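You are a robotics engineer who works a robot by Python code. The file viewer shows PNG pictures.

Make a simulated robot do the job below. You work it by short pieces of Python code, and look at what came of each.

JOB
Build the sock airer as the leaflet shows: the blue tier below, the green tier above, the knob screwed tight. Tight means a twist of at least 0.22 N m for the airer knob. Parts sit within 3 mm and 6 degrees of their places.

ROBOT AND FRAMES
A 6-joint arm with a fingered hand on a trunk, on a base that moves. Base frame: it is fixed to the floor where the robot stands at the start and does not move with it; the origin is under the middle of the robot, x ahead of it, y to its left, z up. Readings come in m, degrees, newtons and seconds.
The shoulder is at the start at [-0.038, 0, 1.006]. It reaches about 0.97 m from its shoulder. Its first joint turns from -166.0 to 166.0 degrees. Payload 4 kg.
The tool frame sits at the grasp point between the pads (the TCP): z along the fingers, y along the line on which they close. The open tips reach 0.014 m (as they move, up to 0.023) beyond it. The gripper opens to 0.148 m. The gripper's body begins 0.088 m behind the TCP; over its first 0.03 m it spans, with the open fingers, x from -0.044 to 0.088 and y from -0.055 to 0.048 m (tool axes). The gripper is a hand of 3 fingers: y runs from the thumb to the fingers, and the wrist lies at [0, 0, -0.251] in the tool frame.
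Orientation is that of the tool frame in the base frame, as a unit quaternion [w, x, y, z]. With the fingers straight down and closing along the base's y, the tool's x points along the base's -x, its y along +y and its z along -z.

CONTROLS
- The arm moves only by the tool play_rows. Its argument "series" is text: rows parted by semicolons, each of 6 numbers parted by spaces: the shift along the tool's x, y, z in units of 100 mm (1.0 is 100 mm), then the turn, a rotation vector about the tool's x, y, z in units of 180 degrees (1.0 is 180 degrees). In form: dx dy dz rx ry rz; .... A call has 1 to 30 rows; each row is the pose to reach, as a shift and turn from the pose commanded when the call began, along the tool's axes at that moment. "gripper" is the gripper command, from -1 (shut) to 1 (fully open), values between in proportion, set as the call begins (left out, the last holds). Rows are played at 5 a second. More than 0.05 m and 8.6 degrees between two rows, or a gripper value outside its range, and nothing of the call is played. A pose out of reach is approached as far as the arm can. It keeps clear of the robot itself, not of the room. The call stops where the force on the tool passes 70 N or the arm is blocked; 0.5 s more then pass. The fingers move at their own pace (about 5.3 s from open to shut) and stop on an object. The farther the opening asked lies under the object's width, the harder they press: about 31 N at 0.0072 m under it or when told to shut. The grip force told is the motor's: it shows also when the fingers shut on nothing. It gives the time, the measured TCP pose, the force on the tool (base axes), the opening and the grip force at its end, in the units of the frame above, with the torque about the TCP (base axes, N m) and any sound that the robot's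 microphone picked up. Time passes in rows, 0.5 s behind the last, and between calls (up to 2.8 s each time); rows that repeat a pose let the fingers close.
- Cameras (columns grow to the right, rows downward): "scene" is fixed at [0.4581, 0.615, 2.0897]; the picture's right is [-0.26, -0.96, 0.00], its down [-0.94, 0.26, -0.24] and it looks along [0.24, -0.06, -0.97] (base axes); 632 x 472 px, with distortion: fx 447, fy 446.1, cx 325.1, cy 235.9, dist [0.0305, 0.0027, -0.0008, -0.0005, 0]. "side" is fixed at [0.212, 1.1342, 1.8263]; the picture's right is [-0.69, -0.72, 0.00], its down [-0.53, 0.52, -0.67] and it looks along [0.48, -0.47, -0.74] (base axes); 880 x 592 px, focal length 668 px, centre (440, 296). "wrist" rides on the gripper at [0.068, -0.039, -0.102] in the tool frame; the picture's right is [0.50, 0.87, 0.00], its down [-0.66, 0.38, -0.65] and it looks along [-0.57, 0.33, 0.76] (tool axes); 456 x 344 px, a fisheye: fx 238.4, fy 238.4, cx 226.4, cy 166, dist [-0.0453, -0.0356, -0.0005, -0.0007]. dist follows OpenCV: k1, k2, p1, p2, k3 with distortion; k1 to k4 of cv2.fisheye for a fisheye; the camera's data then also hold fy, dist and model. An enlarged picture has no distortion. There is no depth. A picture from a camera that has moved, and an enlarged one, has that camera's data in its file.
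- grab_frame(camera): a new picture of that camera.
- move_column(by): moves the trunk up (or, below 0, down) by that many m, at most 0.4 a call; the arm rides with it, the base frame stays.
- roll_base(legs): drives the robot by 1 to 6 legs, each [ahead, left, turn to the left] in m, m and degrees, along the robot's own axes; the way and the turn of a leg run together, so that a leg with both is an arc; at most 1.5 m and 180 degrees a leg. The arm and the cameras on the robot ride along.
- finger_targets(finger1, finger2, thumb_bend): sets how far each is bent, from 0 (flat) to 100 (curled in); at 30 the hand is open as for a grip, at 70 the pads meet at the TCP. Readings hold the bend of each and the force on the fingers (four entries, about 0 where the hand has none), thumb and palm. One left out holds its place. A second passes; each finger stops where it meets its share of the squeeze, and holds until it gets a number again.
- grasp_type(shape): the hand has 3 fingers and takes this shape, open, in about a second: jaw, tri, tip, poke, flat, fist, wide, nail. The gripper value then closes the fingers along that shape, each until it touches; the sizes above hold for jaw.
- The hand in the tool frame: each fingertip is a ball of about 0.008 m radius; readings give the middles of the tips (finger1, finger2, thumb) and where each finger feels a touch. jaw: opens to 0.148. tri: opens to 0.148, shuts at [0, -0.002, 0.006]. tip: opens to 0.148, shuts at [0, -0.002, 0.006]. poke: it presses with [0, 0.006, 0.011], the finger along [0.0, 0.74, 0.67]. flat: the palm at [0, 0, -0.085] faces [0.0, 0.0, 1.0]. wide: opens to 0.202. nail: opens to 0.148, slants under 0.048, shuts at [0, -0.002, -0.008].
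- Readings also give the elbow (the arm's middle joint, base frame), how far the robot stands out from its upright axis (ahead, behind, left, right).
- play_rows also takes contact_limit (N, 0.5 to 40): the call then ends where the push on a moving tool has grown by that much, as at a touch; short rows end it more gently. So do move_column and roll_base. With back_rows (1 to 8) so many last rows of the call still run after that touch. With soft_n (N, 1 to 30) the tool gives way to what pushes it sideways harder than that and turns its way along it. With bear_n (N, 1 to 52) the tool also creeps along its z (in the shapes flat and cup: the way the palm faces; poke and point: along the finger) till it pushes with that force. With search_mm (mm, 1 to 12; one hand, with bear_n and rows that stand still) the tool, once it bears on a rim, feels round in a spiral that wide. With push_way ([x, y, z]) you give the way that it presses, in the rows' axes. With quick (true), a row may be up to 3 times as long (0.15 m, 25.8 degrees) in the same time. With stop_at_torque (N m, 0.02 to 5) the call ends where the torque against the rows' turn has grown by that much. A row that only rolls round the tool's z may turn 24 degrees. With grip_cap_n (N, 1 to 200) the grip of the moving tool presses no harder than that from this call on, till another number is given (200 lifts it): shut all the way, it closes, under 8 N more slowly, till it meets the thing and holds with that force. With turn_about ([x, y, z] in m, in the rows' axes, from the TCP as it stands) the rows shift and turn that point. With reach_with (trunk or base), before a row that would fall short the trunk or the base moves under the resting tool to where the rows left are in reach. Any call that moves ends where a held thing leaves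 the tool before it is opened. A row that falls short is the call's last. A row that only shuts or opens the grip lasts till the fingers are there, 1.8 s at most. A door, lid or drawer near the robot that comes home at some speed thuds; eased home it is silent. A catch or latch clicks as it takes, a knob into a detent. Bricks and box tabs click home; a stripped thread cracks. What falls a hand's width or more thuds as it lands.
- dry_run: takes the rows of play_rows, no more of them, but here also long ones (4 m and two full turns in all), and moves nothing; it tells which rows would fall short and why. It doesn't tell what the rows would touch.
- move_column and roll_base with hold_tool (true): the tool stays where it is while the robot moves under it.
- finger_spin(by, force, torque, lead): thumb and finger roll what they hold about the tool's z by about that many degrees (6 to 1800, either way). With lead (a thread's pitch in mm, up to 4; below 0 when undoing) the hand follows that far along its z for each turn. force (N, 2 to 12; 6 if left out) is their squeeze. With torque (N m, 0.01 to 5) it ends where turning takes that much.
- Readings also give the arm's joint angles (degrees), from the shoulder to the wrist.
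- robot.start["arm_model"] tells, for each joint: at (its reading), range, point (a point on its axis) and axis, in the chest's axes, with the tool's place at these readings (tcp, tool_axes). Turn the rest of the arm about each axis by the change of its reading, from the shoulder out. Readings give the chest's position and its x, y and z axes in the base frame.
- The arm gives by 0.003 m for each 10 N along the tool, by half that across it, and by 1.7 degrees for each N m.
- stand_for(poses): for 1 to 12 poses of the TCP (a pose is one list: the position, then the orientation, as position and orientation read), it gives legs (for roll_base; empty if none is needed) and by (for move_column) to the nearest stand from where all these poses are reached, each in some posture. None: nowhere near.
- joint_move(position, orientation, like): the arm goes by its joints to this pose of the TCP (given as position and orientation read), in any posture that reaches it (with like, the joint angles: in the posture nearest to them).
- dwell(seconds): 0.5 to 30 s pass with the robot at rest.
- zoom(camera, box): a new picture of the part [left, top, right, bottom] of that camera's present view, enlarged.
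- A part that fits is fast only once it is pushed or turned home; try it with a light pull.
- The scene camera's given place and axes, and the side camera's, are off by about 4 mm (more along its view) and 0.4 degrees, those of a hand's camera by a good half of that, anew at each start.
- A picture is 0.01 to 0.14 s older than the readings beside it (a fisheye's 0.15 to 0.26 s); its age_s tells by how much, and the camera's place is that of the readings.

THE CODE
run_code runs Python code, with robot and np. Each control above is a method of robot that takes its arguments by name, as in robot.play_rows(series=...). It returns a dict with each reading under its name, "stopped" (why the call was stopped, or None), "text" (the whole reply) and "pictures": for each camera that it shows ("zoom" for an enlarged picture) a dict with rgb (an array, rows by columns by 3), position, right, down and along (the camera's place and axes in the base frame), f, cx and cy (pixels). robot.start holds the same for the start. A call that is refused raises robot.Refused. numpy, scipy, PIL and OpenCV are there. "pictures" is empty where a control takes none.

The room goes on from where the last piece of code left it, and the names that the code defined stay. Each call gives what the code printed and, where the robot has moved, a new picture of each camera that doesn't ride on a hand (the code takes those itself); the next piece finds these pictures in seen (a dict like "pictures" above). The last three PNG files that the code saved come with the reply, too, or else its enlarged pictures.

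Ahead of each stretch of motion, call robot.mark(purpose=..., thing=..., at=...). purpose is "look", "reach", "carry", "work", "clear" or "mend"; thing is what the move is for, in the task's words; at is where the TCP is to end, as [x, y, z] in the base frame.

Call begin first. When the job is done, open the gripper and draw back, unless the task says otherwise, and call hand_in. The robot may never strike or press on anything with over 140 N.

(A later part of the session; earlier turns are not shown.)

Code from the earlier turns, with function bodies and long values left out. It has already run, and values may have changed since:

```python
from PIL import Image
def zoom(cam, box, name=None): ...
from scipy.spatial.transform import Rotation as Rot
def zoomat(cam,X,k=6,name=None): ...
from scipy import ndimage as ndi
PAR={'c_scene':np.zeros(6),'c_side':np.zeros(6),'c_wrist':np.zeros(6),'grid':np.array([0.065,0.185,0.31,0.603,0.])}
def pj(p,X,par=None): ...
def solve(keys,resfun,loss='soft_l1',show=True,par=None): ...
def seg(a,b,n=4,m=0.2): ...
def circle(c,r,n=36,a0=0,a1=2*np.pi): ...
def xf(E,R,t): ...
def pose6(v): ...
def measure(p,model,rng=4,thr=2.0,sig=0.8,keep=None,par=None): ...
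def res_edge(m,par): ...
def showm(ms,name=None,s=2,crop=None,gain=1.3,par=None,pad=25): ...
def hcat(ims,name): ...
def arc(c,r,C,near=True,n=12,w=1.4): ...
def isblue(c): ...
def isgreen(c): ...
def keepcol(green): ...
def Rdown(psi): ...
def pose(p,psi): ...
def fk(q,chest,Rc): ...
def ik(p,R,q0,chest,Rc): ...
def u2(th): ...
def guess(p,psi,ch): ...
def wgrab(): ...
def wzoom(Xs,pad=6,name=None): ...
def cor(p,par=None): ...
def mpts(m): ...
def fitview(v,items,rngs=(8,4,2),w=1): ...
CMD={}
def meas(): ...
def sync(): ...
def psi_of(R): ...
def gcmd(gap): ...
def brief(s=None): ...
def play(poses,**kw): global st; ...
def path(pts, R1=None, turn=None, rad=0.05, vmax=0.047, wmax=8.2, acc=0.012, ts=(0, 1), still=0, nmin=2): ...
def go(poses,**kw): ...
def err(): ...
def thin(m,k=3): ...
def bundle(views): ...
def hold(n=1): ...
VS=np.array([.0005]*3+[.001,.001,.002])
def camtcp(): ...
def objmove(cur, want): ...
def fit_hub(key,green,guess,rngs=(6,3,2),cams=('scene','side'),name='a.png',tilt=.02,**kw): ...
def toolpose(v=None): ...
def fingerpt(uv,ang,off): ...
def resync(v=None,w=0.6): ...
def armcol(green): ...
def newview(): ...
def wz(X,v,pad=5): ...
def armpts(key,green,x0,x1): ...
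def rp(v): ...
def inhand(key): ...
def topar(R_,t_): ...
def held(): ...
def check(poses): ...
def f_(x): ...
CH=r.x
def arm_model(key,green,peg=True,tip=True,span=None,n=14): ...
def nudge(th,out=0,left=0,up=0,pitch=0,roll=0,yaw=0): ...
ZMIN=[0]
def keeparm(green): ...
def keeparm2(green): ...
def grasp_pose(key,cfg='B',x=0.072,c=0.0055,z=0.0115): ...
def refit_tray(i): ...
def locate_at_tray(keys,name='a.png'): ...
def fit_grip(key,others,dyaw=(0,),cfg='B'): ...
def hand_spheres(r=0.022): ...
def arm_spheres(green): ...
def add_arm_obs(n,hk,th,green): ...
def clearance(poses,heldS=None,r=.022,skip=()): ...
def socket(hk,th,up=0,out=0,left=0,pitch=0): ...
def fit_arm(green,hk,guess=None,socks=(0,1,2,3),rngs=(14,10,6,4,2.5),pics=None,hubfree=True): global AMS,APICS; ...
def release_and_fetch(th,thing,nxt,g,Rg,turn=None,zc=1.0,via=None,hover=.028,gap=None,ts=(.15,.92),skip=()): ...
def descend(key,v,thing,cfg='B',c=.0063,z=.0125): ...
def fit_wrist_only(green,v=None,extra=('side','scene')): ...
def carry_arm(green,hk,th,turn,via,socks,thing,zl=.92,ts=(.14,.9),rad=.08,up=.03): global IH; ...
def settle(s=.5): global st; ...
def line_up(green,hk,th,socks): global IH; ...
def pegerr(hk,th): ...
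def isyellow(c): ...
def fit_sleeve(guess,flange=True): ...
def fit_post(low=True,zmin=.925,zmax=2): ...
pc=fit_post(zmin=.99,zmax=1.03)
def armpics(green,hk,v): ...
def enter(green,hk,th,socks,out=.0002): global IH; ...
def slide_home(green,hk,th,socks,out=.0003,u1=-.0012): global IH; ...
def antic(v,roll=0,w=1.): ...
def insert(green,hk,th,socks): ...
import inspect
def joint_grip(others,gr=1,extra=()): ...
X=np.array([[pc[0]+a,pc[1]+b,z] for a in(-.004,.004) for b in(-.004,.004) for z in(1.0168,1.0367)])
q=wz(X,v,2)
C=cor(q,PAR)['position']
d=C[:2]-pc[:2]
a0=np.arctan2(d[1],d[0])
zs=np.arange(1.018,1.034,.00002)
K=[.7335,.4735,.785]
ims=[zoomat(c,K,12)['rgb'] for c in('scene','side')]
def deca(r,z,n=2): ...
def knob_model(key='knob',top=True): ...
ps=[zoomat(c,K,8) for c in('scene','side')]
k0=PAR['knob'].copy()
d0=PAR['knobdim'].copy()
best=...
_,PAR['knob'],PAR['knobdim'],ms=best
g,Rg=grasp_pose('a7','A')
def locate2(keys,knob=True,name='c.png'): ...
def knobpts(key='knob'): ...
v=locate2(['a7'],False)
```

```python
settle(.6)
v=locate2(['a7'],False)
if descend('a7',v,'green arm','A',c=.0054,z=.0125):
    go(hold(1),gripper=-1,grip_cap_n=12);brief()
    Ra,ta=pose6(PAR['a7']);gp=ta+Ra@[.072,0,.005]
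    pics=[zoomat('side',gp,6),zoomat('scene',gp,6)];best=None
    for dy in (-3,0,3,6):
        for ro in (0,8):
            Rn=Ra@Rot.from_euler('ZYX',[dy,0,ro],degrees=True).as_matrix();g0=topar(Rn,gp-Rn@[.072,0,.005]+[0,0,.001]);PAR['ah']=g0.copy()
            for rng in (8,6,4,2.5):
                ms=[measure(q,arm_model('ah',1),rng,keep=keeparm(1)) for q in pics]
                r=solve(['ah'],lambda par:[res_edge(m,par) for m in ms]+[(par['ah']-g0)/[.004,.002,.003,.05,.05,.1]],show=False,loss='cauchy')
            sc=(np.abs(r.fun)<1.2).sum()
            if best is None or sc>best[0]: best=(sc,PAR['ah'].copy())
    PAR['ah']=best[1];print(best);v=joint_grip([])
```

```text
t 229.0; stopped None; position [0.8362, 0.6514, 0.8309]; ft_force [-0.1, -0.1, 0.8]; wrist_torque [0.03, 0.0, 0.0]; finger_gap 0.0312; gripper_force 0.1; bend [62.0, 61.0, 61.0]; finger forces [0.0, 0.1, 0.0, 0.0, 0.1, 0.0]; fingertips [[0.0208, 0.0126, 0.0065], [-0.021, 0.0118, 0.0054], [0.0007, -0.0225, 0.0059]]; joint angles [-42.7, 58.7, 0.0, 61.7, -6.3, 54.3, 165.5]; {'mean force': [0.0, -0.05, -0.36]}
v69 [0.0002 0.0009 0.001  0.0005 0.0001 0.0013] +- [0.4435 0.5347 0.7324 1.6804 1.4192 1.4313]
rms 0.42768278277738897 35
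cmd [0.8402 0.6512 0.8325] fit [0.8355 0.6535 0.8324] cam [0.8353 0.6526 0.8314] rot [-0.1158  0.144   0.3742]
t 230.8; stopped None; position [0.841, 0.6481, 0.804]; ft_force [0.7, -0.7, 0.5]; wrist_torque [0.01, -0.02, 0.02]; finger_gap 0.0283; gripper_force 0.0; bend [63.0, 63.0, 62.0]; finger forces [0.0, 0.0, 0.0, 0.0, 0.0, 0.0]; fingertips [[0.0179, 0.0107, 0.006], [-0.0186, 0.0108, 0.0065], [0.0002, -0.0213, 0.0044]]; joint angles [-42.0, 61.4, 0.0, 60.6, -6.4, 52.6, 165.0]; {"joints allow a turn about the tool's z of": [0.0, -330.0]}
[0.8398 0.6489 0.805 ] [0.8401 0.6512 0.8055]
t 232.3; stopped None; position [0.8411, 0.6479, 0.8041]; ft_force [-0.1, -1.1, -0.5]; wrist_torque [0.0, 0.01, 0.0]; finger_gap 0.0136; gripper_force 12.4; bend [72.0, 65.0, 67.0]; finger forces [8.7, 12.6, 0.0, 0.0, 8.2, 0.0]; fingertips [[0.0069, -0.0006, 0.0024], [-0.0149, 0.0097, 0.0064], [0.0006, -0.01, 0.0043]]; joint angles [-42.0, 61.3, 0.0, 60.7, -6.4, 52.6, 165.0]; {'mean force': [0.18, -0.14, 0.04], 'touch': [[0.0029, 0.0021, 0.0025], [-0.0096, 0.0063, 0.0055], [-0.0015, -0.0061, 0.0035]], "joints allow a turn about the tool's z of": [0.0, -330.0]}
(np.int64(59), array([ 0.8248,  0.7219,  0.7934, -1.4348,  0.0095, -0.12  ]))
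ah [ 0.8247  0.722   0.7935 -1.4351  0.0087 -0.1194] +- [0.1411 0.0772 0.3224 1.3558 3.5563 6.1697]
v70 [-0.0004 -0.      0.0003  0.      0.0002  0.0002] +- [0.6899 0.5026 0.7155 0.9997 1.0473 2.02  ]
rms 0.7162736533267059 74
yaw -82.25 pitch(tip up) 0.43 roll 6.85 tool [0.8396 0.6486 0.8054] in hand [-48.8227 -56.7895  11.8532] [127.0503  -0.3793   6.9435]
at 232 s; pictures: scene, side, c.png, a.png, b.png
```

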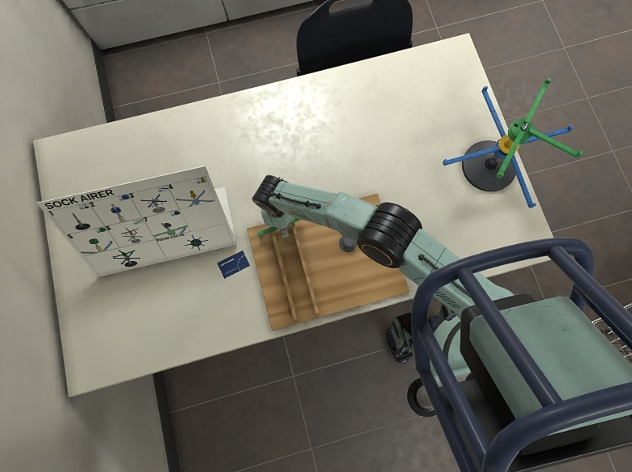

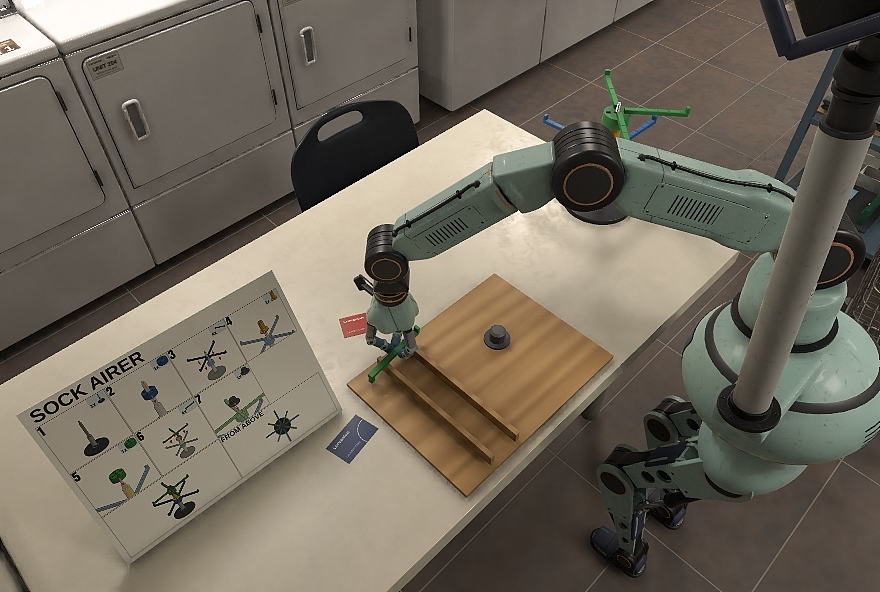

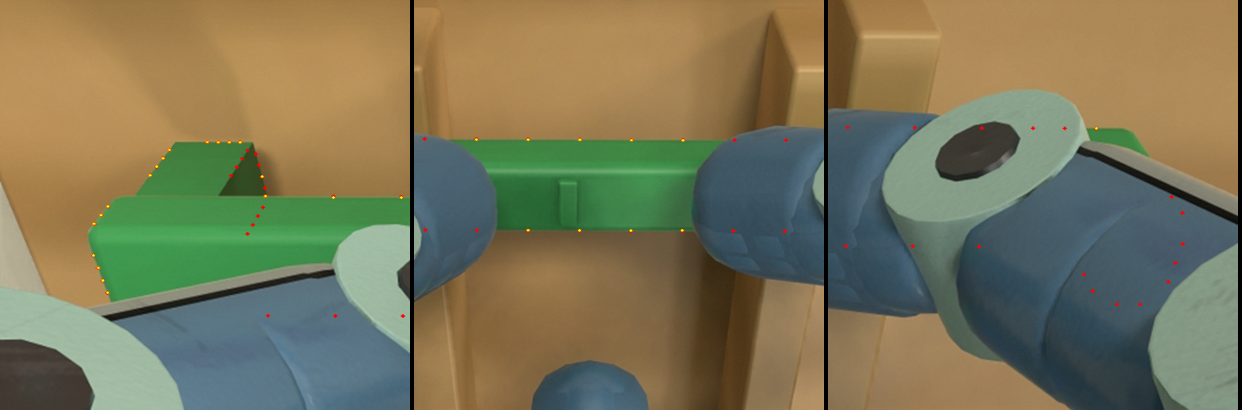

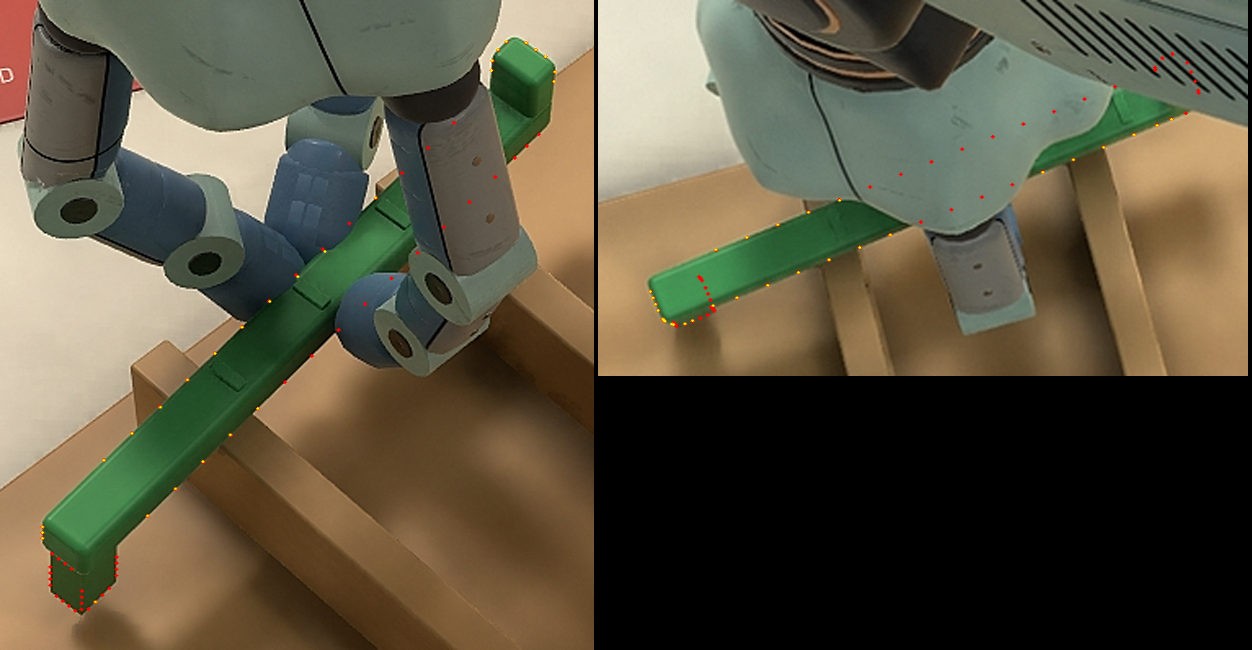

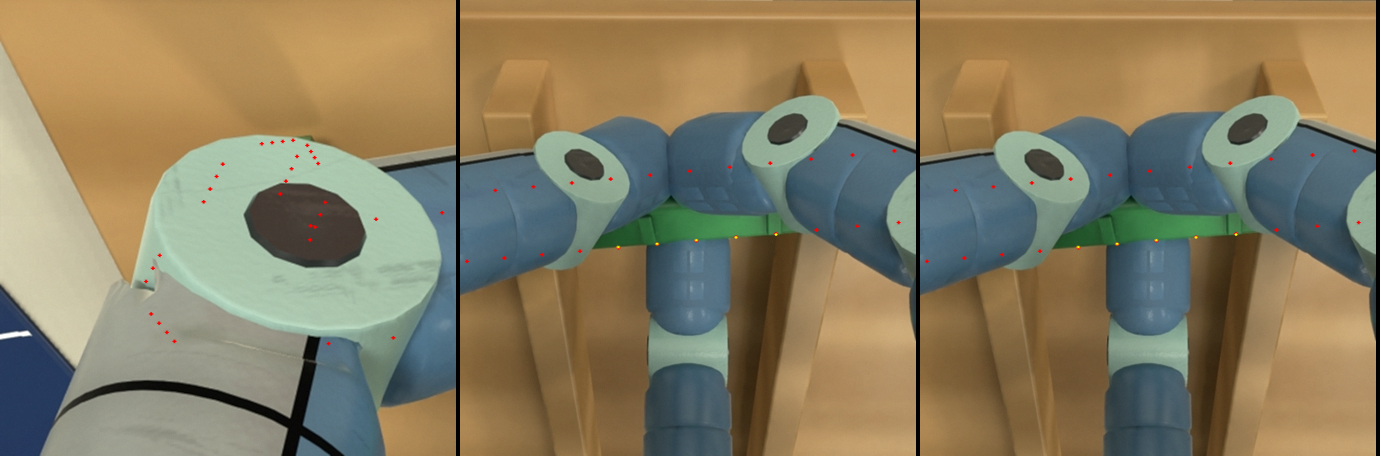

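```python
fit_hub('hg',1,PAR['hg'],rngs=(4,2.5),name=None,bore=False,socks=(1,))
CMD['p']=toolpose(v)[0]; antic(v,roll=1.0,w=.85)
carry_arm(1,'hg',45,133,[[.90,.33,1.09]],(1,),'green arm',zl=.93,rad=.07)
```

```text
hg [ 0.8576 -0.0288  1.0127 -0.7825  0.0113 -0.0069] +- [0.0707 0.1016 0.1049 5.0179 2.3233 2.7481]
rms 0.7315965817750053 91
anticipated yaw change -4.38
rows 27 min [-43.  20.   0.  61.  -7.  53. -26.] max [ 15.  61.   0.  86.  -2.  64. 165.] err 0.0
clearance {'post': (8, 25), 'hubg': (13, 25), 'g315': (18, 25), 'g225': (29, 25), 'g135': (17, 25)} of 27
t 238.7; stopped None; position [0.9271, 0.0427, 1.0527]; ft_force [0.5, -0.6, -0.2]; wrist_torque [0.05, 0.01, 0.0]; finger_gap 0.0125; gripper_force 11.6; bend [72.0, 65.0, 67.0]; finger forces [9.3, 11.6, 0.1, 0.1, 8.9, 0.0]; fingertips [[0.007, 0.0019, 0.0015], [-0.0152, 0.0091, 0.0067], [0.0006, -0.01, 0.0043]]; joint angles [15.0, 26.0, 0.0, 82.4, -2.2, 57.9, -26.1]; {'mean force': [0.15, 0.15, -0.15], 'touch': [[0.0011, 0.0014, 0.0027], [-0.0109, 0.0052, 0.0066], [-0.0025, -0.006, 0.004]]}
ah [ 0.8775 -0.012   1.0422  0.7673  0.0631  0.0589] +- [0.1765 0.2344 0.1643 3.3552 8.9028 8.2612]
v71 [-0.      0.0012 -0.0007  0.0003  0.0005  0.0013] +- [0.3895 0.4299 0.4264 1.4532 1.5125 2.5596]
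hg [ 0.8577 -0.0289  1.0125 -0.7811  0.012  -0.009 ] +- [0.0805 0.1096 0.1073 5.2474 2.4581 3.1324]
rms 0.9942608027785231 219
yaw 43.96 pitch(tip up) 0.08 roll 4.95 [48, 35, 2, 5] tool-cmd [ 4.6822  0.8735 -1.0381]
in hand [-43.7402 -60.2363  12.0224] [121.5737  -0.0128  12.4543]
peg end vs socket (out, left, up) mm [ 6.6647 -0.675  11.3701] rot deg [ 4.8195  0.7164 -1.3191] seat gap 29.39950858244611
at 239 s; pictures: scene, side, a.png, b.png
```

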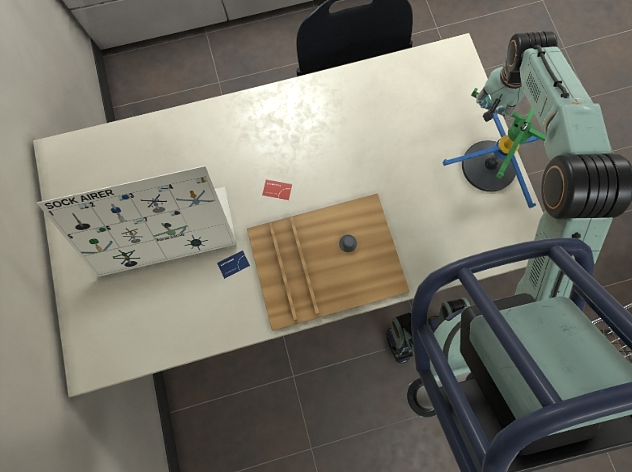

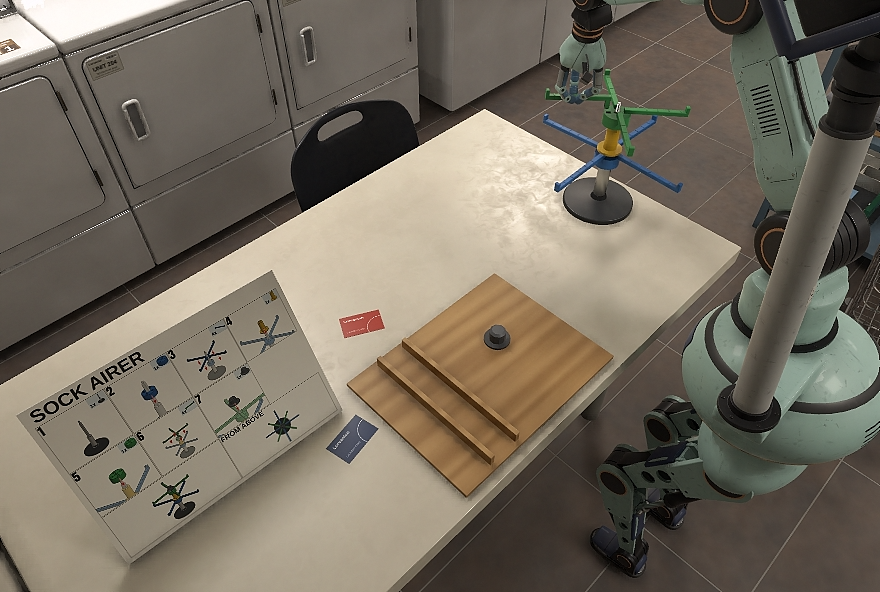

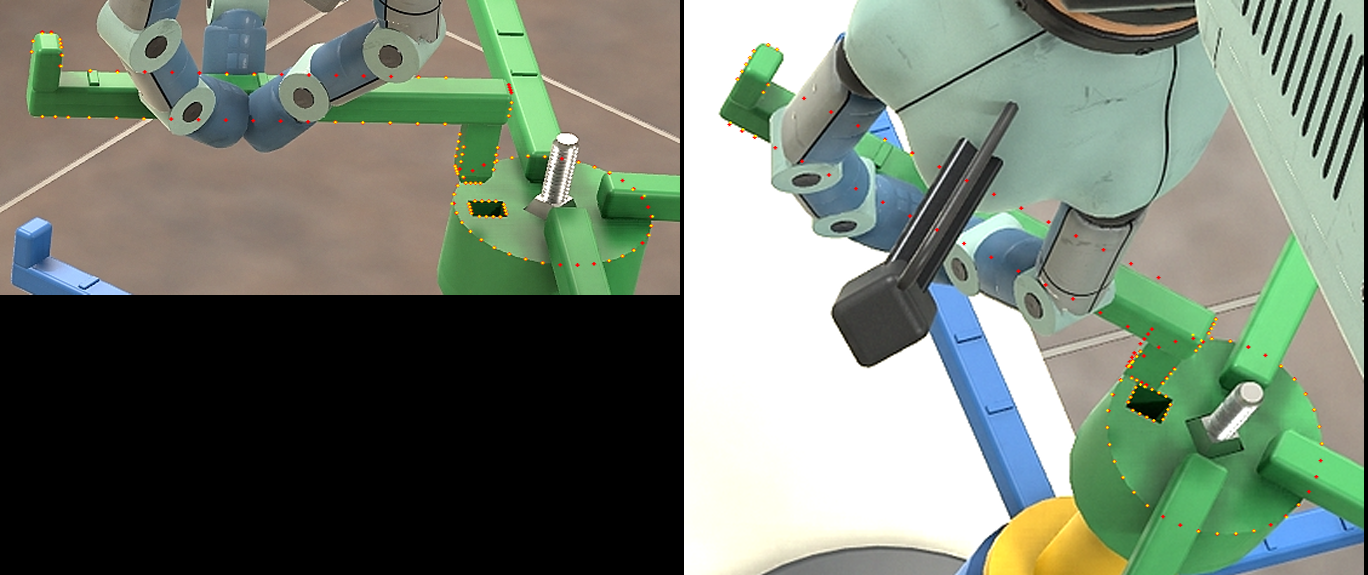

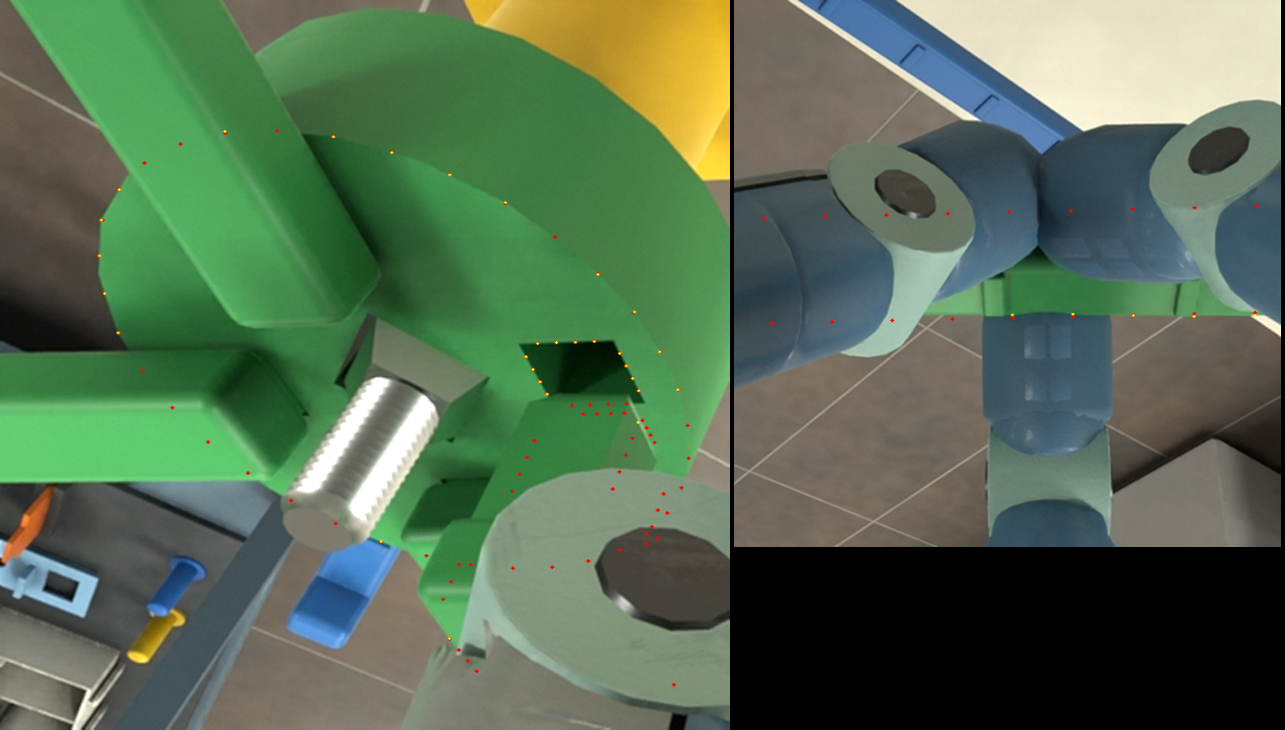

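```python
def multifit(th,socks,base=None,pics=None,offs=((0,0,0),(.002,.001,0),(.002,.001,-4),(.003,.002,-2),(-.002,-.001,0),(0,0,-4))):
    import io,contextlib
    base=PAR['ah'].copy() if base is None else base;pics=pics or APICS;Ra,ta=pose6(base);h0=PAR['hg'].copy();out=[]
    for dl,dz,ro in offs:
        Rn=Ra@Rot.from_euler('ZYX',[-np.degrees(dl/.1),0,ro],degrees=True).as_matrix();g0=topar(Rn,ta+Ra@[0,dl,dz]);PAR['hg']=h0.copy()
        with contextlib.redirect_stdout(io.StringIO()): fit_arm(1,'hg',g0,socks=socks,rngs=(10,8,6,4,2.5),pics=pics)
        sc=sum((np.abs(res_edge(m,PAR))<1.2).sum() for m in AMS);out.append((sc,PAR['ah'].copy()));print(sc,rp(PAR['ah']),PAR['ah'][:3])
    PAR['hg']=h0;fit_arm(1,'hg',max(out,key=lambda a:a[0])[1],socks=socks,rngs=(6,4,2.5),pics=pics);pegerr('hg',th)
src=inspect.getsource(fit_arm)
if 'AMS=' not in src:
    exec(src.replace("    print(rp(PAR['ah']),[len","    AMS=ms\n    print(rp(PAR['ah']),[len"),globals())
multifit(45,(1,))
```

```text
69 yaw 43.97 pitch(tip up) 0.07 roll 5.07 [ 0.8775 -0.012   1.0422]
69 yaw 43.95 pitch(tip up) 0.08 roll 5.00 [ 0.8774 -0.0118  1.0423]
64 yaw 43.58 pitch(tip up) 0.02 roll 3.07 [ 0.8774 -0.0119  1.0421]
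67 yaw 43.88 pitch(tip up) 0.07 roll 4.37 [ 0.8775 -0.0121  1.0422]
70 yaw 44.19 pitch(tip up) 0.13 roll 5.54 [ 0.8779 -0.0125  1.0419]
64 yaw 43.01 pitch(tip up) -0.03 roll 0.88 [ 0.8767 -0.0111  1.0424]
ah [ 0.878  -0.0127  1.0418  0.7691  0.0641  0.0602] +- [0.1355 0.216  0.1662 3.7711 7.7678 7.2486]
v71 [ 0.0001  0.0009 -0.0011  0.0001  0.0006  0.001 ] +- [0.4059 0.4557 0.4737 1.4194 1.6172 2.5912]
hg [ 0.8577 -0.0289  1.0125 -0.779   0.0123 -0.0102] +- [0.0812 0.1085 0.1062 5.4183 2.4119 3.2204]
rms 0.9939269822843373 222
yaw 44.06 pitch(tip up) 0.08 roll 5.04 [48, 33, 5, 5] tool-cmd [ 4.7161  0.536  -1.447 ]
in hand [-44.176  -59.8965  12.1455] [121.6916  -0.0409  12.5493]
peg end vs socket (out, left, up) mm [ 6.4924 -1.4563 10.9503] rot deg [ 4.9452  0.7768 -1.3417] seat gap 28.980814056577042
at 239 s; pictures: a.png, b.png
```

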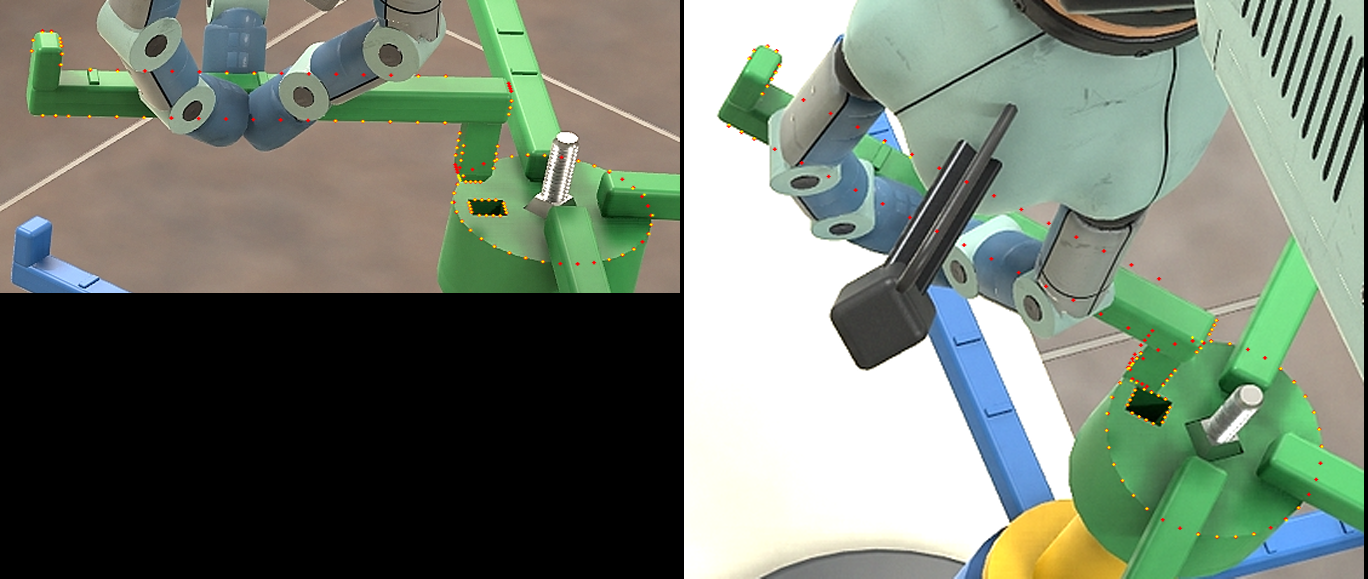

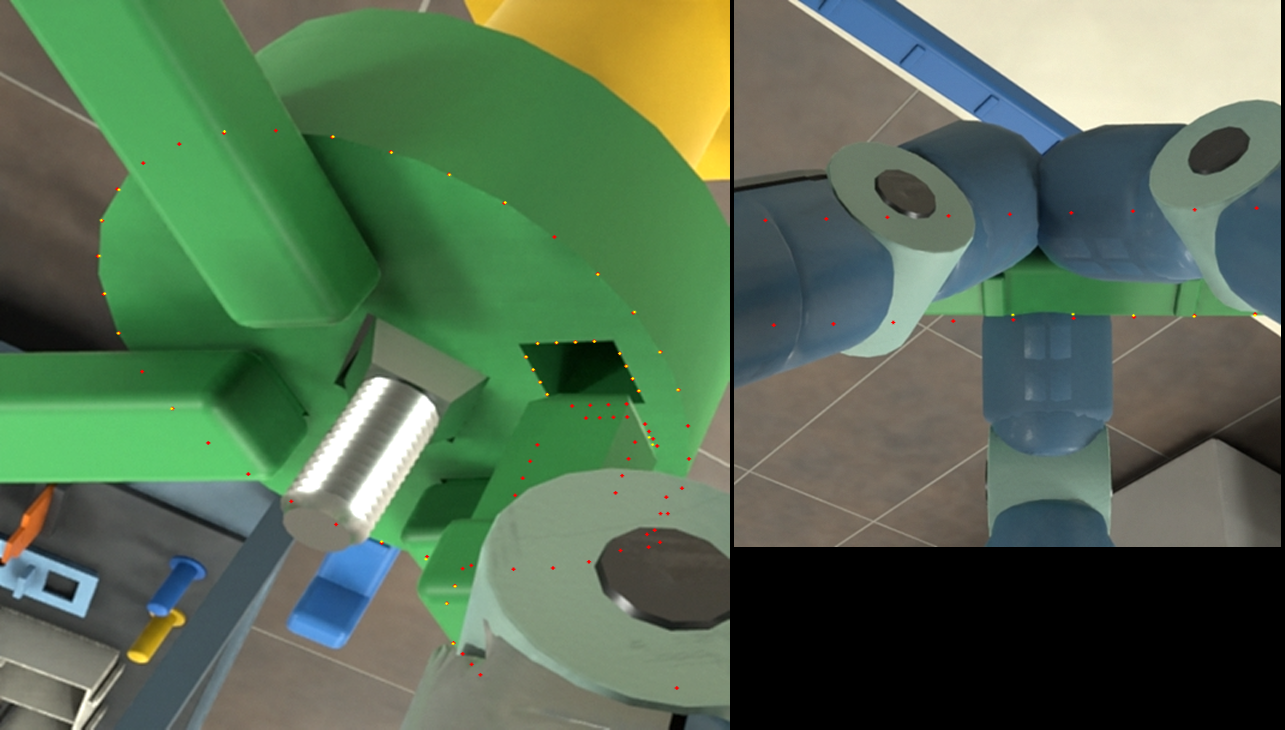

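```python
fit_arm(1,'hg',PAR['ah'],socks=(1,),rngs=(20,14,10,6,4,2.5));pegerr('hg',45)
multifit(45,(1,))
```

```text
ah [ 0.8774 -0.012   1.0423  0.7672  0.0638  0.0595] +- [0.2288 0.3315 0.2287 3.3898 2.5345 0.2287]
v72 [ 0.0002  0.0013 -0.0004  0.0012 -0.0001 -0.0001] +- [0.3589 0.6201 0.4157 2.8731 1.3915 2.3699]
hg [ 0.8577 -0.0288  1.0125 -0.7833  0.0125 -0.0077] +- [0.0776 0.106  0.1041 5.5178 2.4112 3.1431]
rms 1.0639956971475957 225
yaw 43.95 pitch(tip up) 0.08 roll 5.00 [49, 36, 3, 5] tool-cmd [ 4.8199  1.0259 -0.6831]
in hand [-43.8277 -60.432   12.2433] [121.6553   0.029   12.4888]
peg end vs socket (out, left, up) mm [ 6.6403 -0.4851 11.4407] rot deg [ 4.793   0.6865 -1.2029] seat gap 29.464682301178602
68 yaw 43.95 pitch(tip up) 0.08 roll 5.03 [ 0.8774 -0.0119  1.0423]
66 yaw 43.81 pitch(tip up) 0.02 roll 5.54 [ 0.8771 -0.0115  1.0426]
67 yaw 43.12 pitch(tip up) -0.08 roll 1.84 [ 0.8768 -0.0112  1.0425]
67 yaw 43.87 pitch(tip up) 0.05 roll 5.83 [ 0.8772 -0.0115  1.0425]
72 yaw 43.94 pitch(tip up) 0.09 roll 4.94 [ 0.8774 -0.0119  1.0423]
59 yaw 43.83 pitch(tip up) 0.17 roll 1.09 [ 0.8774 -0.012   1.0424]
ah [ 0.8774 -0.0119  1.0423  0.767   0.0631  0.0587] +- [0.2648 0.3723 0.2598 3.7152 2.696  0.2648]
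v72 [ 0.0001  0.0013 -0.0006  0.0006  0.0002  0.0006] +- [0.3988 0.504  0.535  1.8098 1.4613 2.7544]
hg [ 0.8577 -0.0288  1.0126 -0.7825  0.0128 -0.0073] +- [0.0773 0.106  0.104  5.6183 2.4014 3.1558]
rms 1.0748351587412148 225
yaw 43.94 pitch(tip up) 0.09 roll 4.94 [49, 36, 4, 4] tool-cmd [ 4.7384  0.9523 -0.8768]
in hand [-43.719  -60.3968  12.0699] [121.5983  -0.0053  12.4471]
peg end vs socket (out, left, up) mm [ 6.6195 -0.4949 11.4418] rot deg [ 4.7115  0.6726 -1.2549] seat gap 29.466006791931896
at 239 s; pictures: a.png, b.png
```

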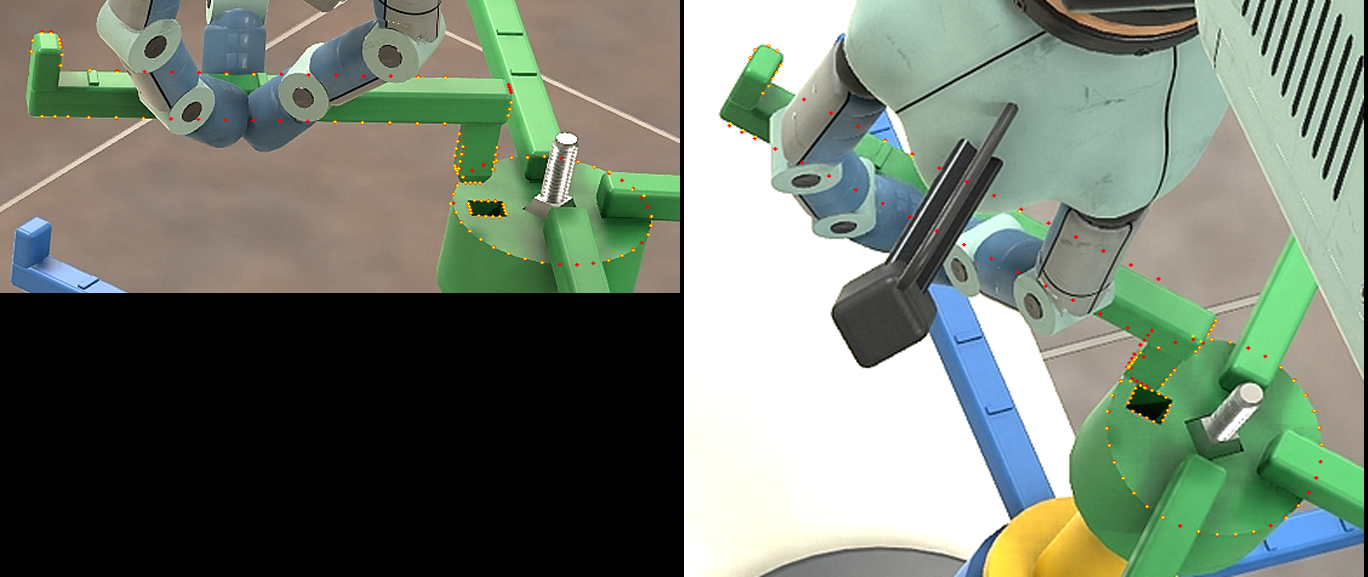

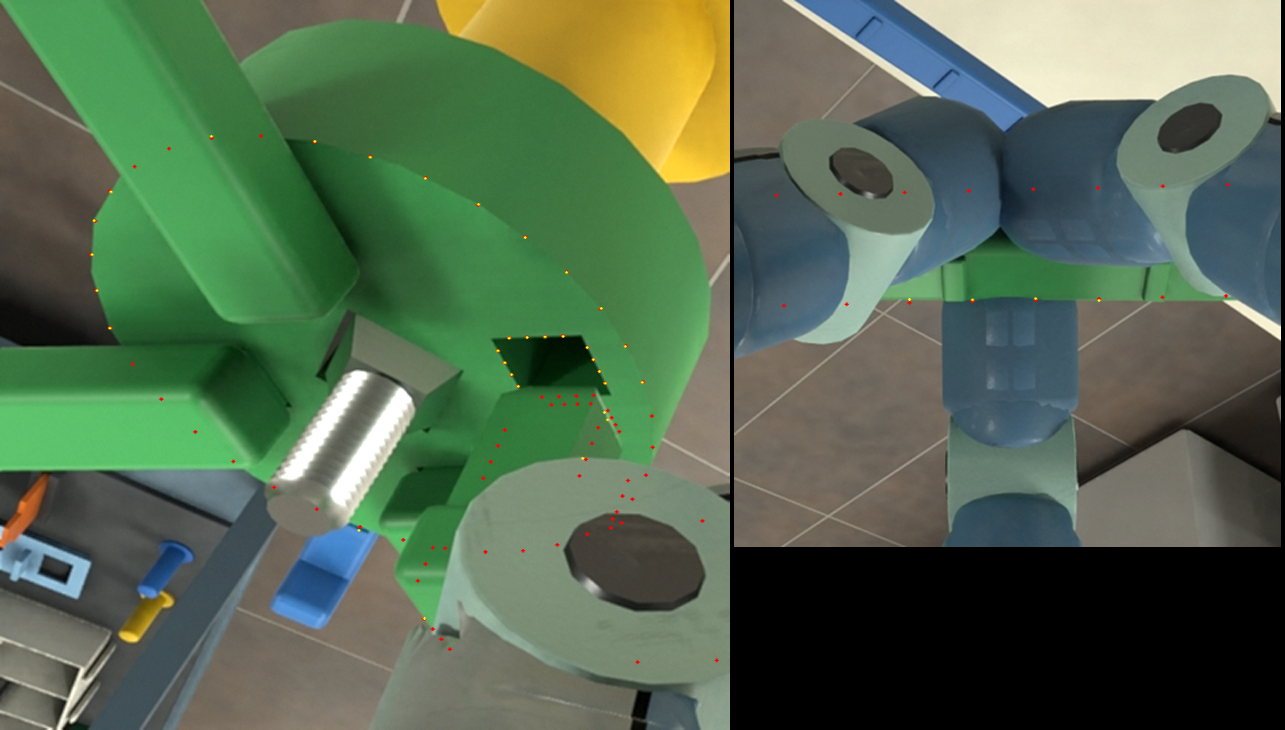

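```python
P0=PAR['ah'][:3]+[0,0,-.006]
qs=[zoomat(c,P0,16) for c in('side','scene')]
ms=[measure(q,arm_model('ah',1),3,keep=keeparm(1)) for q in qs]
showm([ms[0]],'a.png',1.5,gain=1.6);showm([ms[1]],'b.png',2,gain=1.3)
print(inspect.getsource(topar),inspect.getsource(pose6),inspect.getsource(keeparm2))
```

```text
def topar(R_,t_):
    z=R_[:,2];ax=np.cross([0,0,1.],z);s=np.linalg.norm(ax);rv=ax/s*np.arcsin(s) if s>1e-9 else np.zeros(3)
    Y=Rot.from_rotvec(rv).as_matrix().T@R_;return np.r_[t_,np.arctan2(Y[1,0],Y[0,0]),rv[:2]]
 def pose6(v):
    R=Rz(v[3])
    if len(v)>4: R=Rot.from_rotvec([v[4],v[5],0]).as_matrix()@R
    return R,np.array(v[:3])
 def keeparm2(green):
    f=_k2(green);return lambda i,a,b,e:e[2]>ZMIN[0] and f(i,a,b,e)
at 239 s; pictures: a.png, b.png
```

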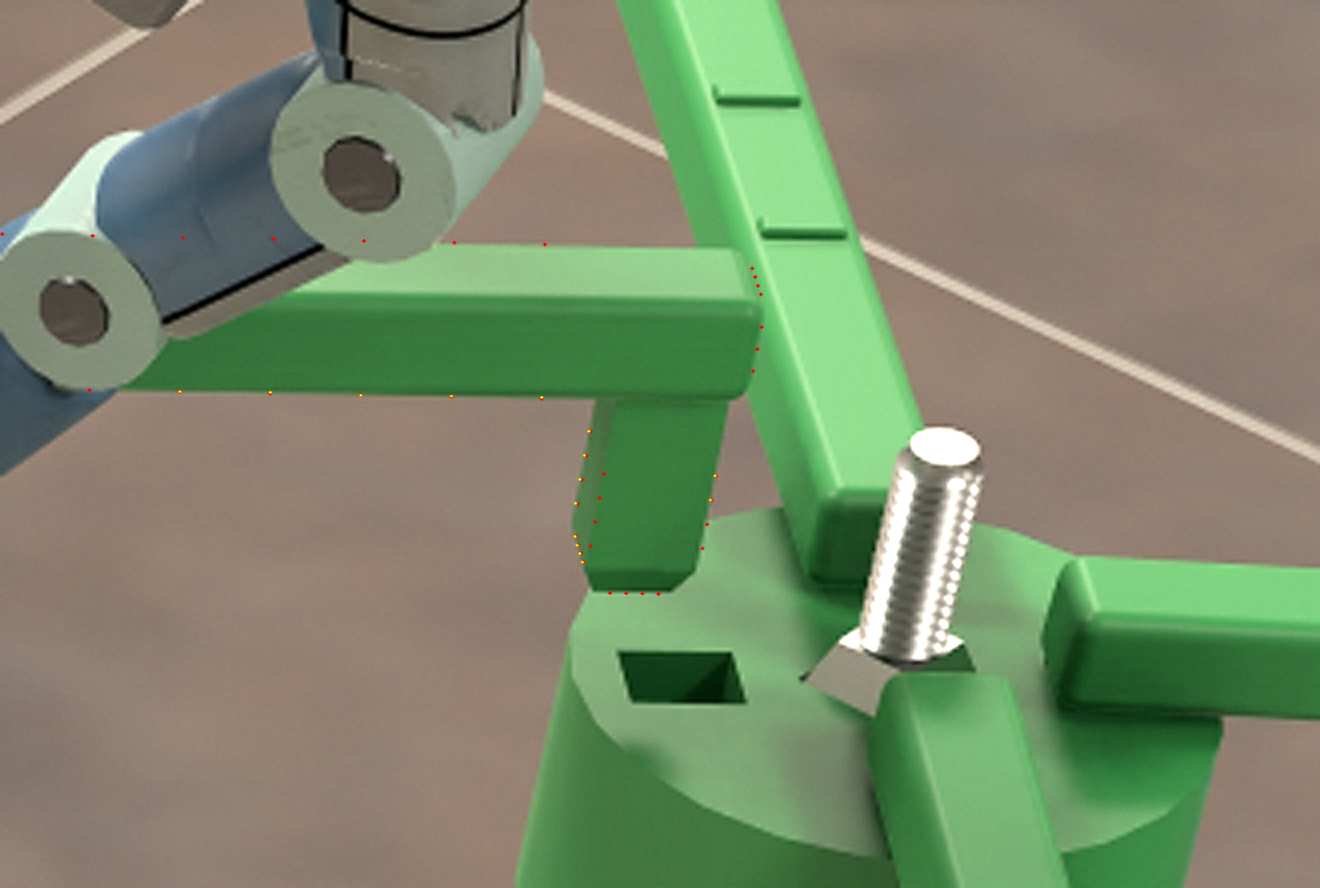

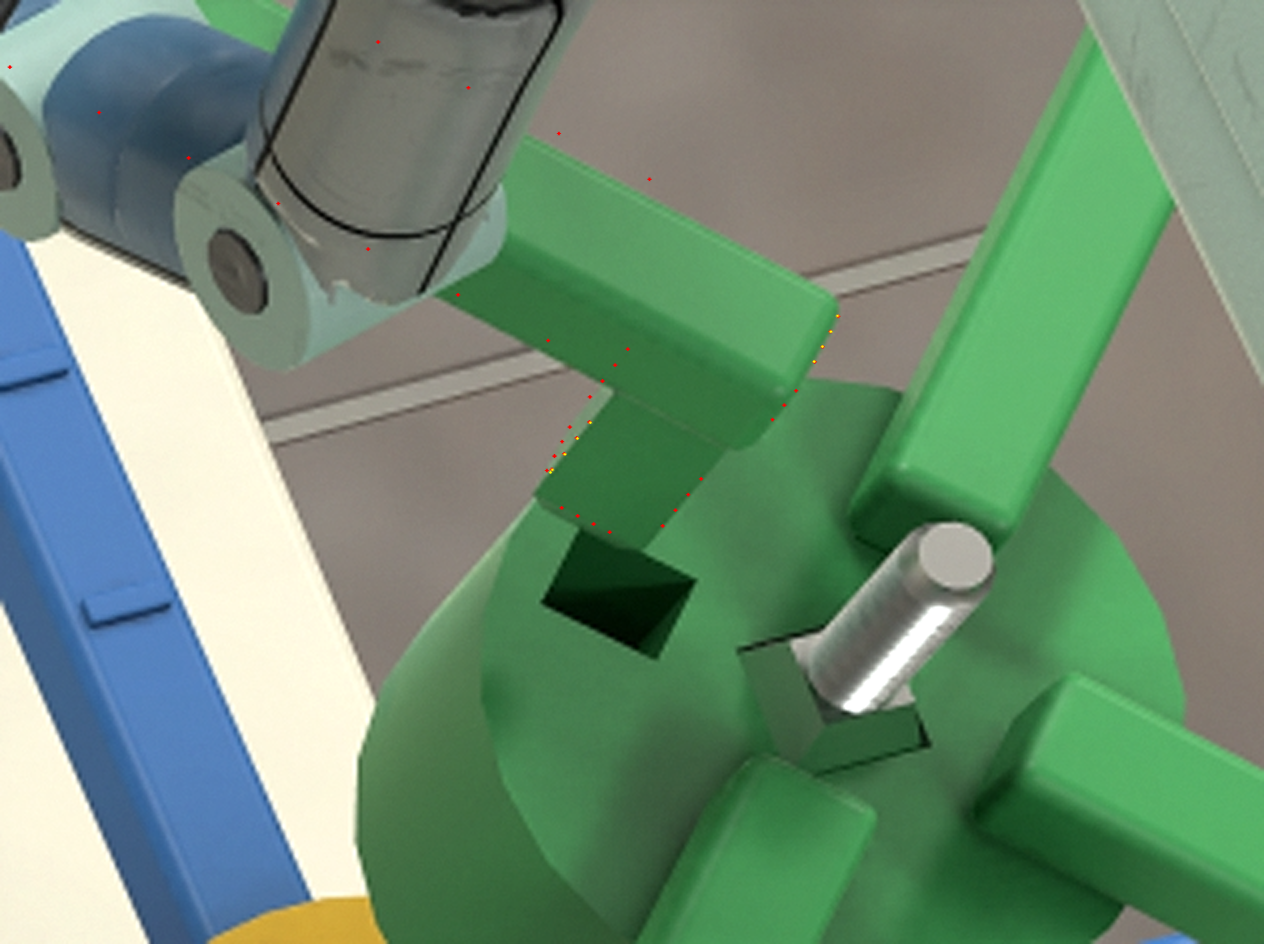

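```python
multifit(45,(1,),offs=[(dl,dl*.56,ro) for dl in(.0025,.004) for ro in(-4,-6,-8)])
```

```text
64 yaw 43.12 pitch(tip up) -0.11 roll 2.33 [ 0.8767 -0.011   1.0426]
68 yaw 43.10 pitch(tip up) -0.10 roll 1.98 [ 0.8767 -0.0111  1.0426]
68 yaw 43.10 pitch(tip up) -0.10 roll 1.84 [ 0.8767 -0.0111  1.0426]
64 yaw 43.13 pitch(tip up) -0.11 roll 2.39 [ 0.8767 -0.011   1.0426]
65 yaw 43.11 pitch(tip up) -0.12 roll 2.25 [ 0.8767 -0.011   1.0426]
69 yaw 43.09 pitch(tip up) -0.10 roll 1.83 [ 0.8767 -0.0111  1.0426]
ah [ 0.8767 -0.0111  1.0426  0.753   0.0299  0.0306] +- [ 0.1518  0.2152  0.1731  3.58   10.0117  9.1665]
v72 [ 0.      0.0016 -0.0002  0.0004  0.0001  0.0012] +- [0.3678 0.4314 0.371  1.4963 1.3382 2.3872]
hg [ 0.8577 -0.0288  1.0126 -0.7852  0.0122 -0.0065] +- [0.0761 0.1051 0.1029 5.227  2.3809 3.0272]
rms 1.1193596091509321 235
yaw 43.14 pitch(tip up) -0.11 roll 2.45 [49, 42, 9, 5] tool-cmd [ 4.7351  1.3385 -0.5089]
in hand [-43.0392 -60.9991  11.9818] [120.7994   0.2969   9.9725]
peg end vs socket (out, left, up) mm [ 6.6806 -0.0874 11.7519] rot deg [ 2.2099  0.8215 -1.8864] seat gap 29.82208761994776
at 239 s; pictures: a.png, b.png
```

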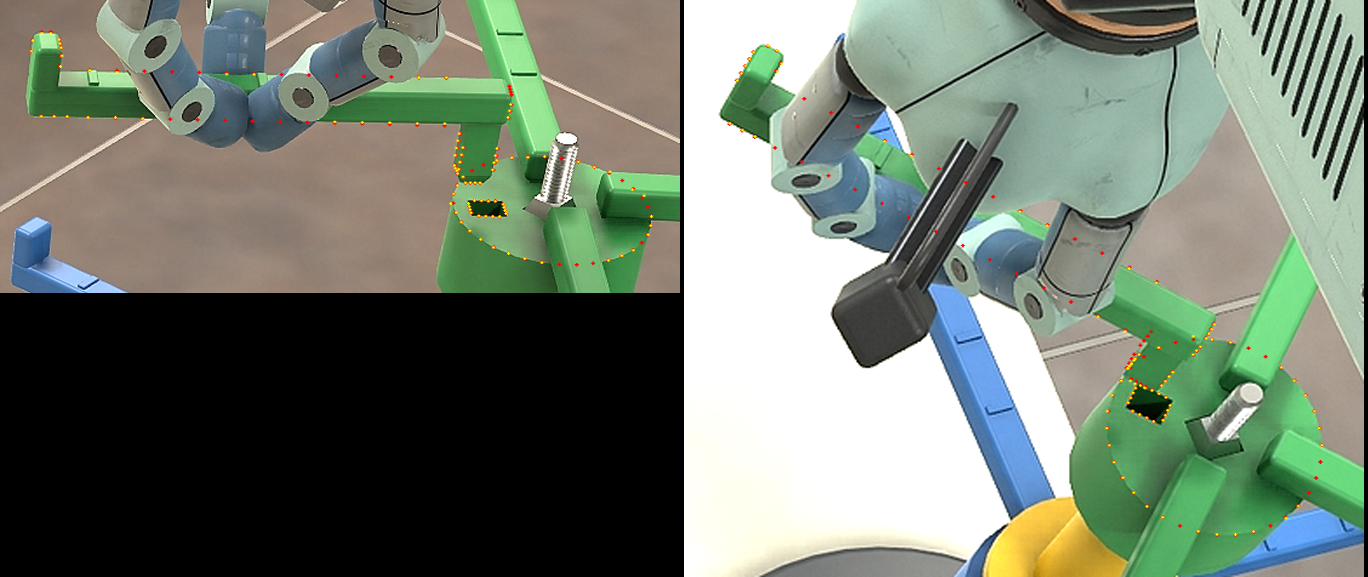

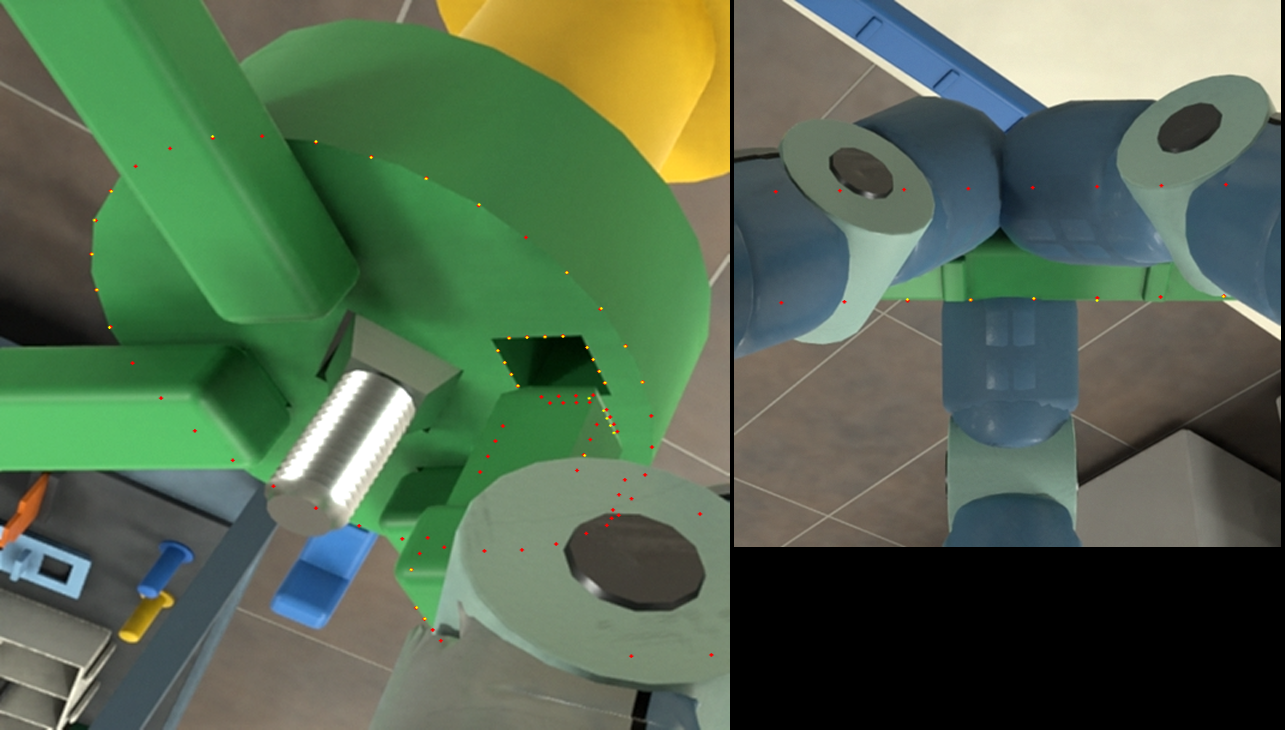

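```python
q=APICS[2];v=q['_v'];w,h,r_,bk,Lb,Lg,tl,th_,px,py,pd=PAR['armdim'];print(CH)
def linres(par,a,b,uvs):
    R_,t_=pose6(par['ah']);U=pj(q,np.array([R_@a+t_,R_@b+t_]),par);d=U[1]-U[0];n=np.array([d[1],-d[0]])/np.linalg.norm(d)
    return (np.array(uvs)/1.6-U[0])@n/.3
ms=[m for m in AMS]
def resf(par):
    return [res_edge(ms[0],par),res_edge(ms[3],par),linres(par,[-px/2,py/2,-pd],[-px/2,py/2,0],[(499,396),(449,505)]),linres(par,[px/2,py/2,-pd],[px/2,py/2,0],[(597,394),(577,458)]),res_edge(ms[1],par)*.2]
solve(['ah'],resf,loss='soft_l1');print(rp(PAR['ah']));pegerr('hg',45)
fit_arm(1,'hg',PAR['ah'],socks=(1,),rngs=(3,2.5,2),pics=APICS);pegerr('hg',45)
```

```text
[0.0014 0.0029]
ah [ 0.876  -0.0095  1.044   0.7644  0.0606  0.0574] +- [0.1511 0.2496 0.1731 4.4687 8.026  7.3359]
rms 1.998280185747328 100
yaw 43.80 pitch(tip up) 0.03 roll 4.78
peg end vs socket (out, left, up) mm [ 7.3265  2.2399 13.1456] rot deg [ 4.5416  0.6721 -1.246 ] seat gap 31.18736786606369
ah [ 0.8766 -0.0107  1.0432  0.7666  0.0541  0.0492] +- [0.1135 0.1755 0.1646 2.4491 2.4162 4.5291]
v72 [ 0.0001  0.0015 -0.0005 -0.      0.0008  0.0013] +- [0.4336 0.4734 0.4693 1.4027 1.7681 2.6096]
hg [ 0.8577 -0.0289  1.0125 -0.7837  0.0127 -0.0074] +- [0.0784 0.1061 0.1055 5.2908 2.429  3.1256]
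rms 0.8272325702151653 222
yaw 43.92 pitch(tip up) 0.12 roll 4.19 [46, 37, 5, 4] tool-cmd [ 4.7955  1.1505 -0.8425]
in hand [-42.5477 -61.0166  11.0958] [121.5256  -0.0745  11.7024]
peg end vs socket (out, left, up) mm [ 6.9197  0.8269 12.3451] rot deg [ 3.9684  0.6492 -1.2044] seat gap 30.396951752919676
at 239 s; pictures: a.png, b.png
```

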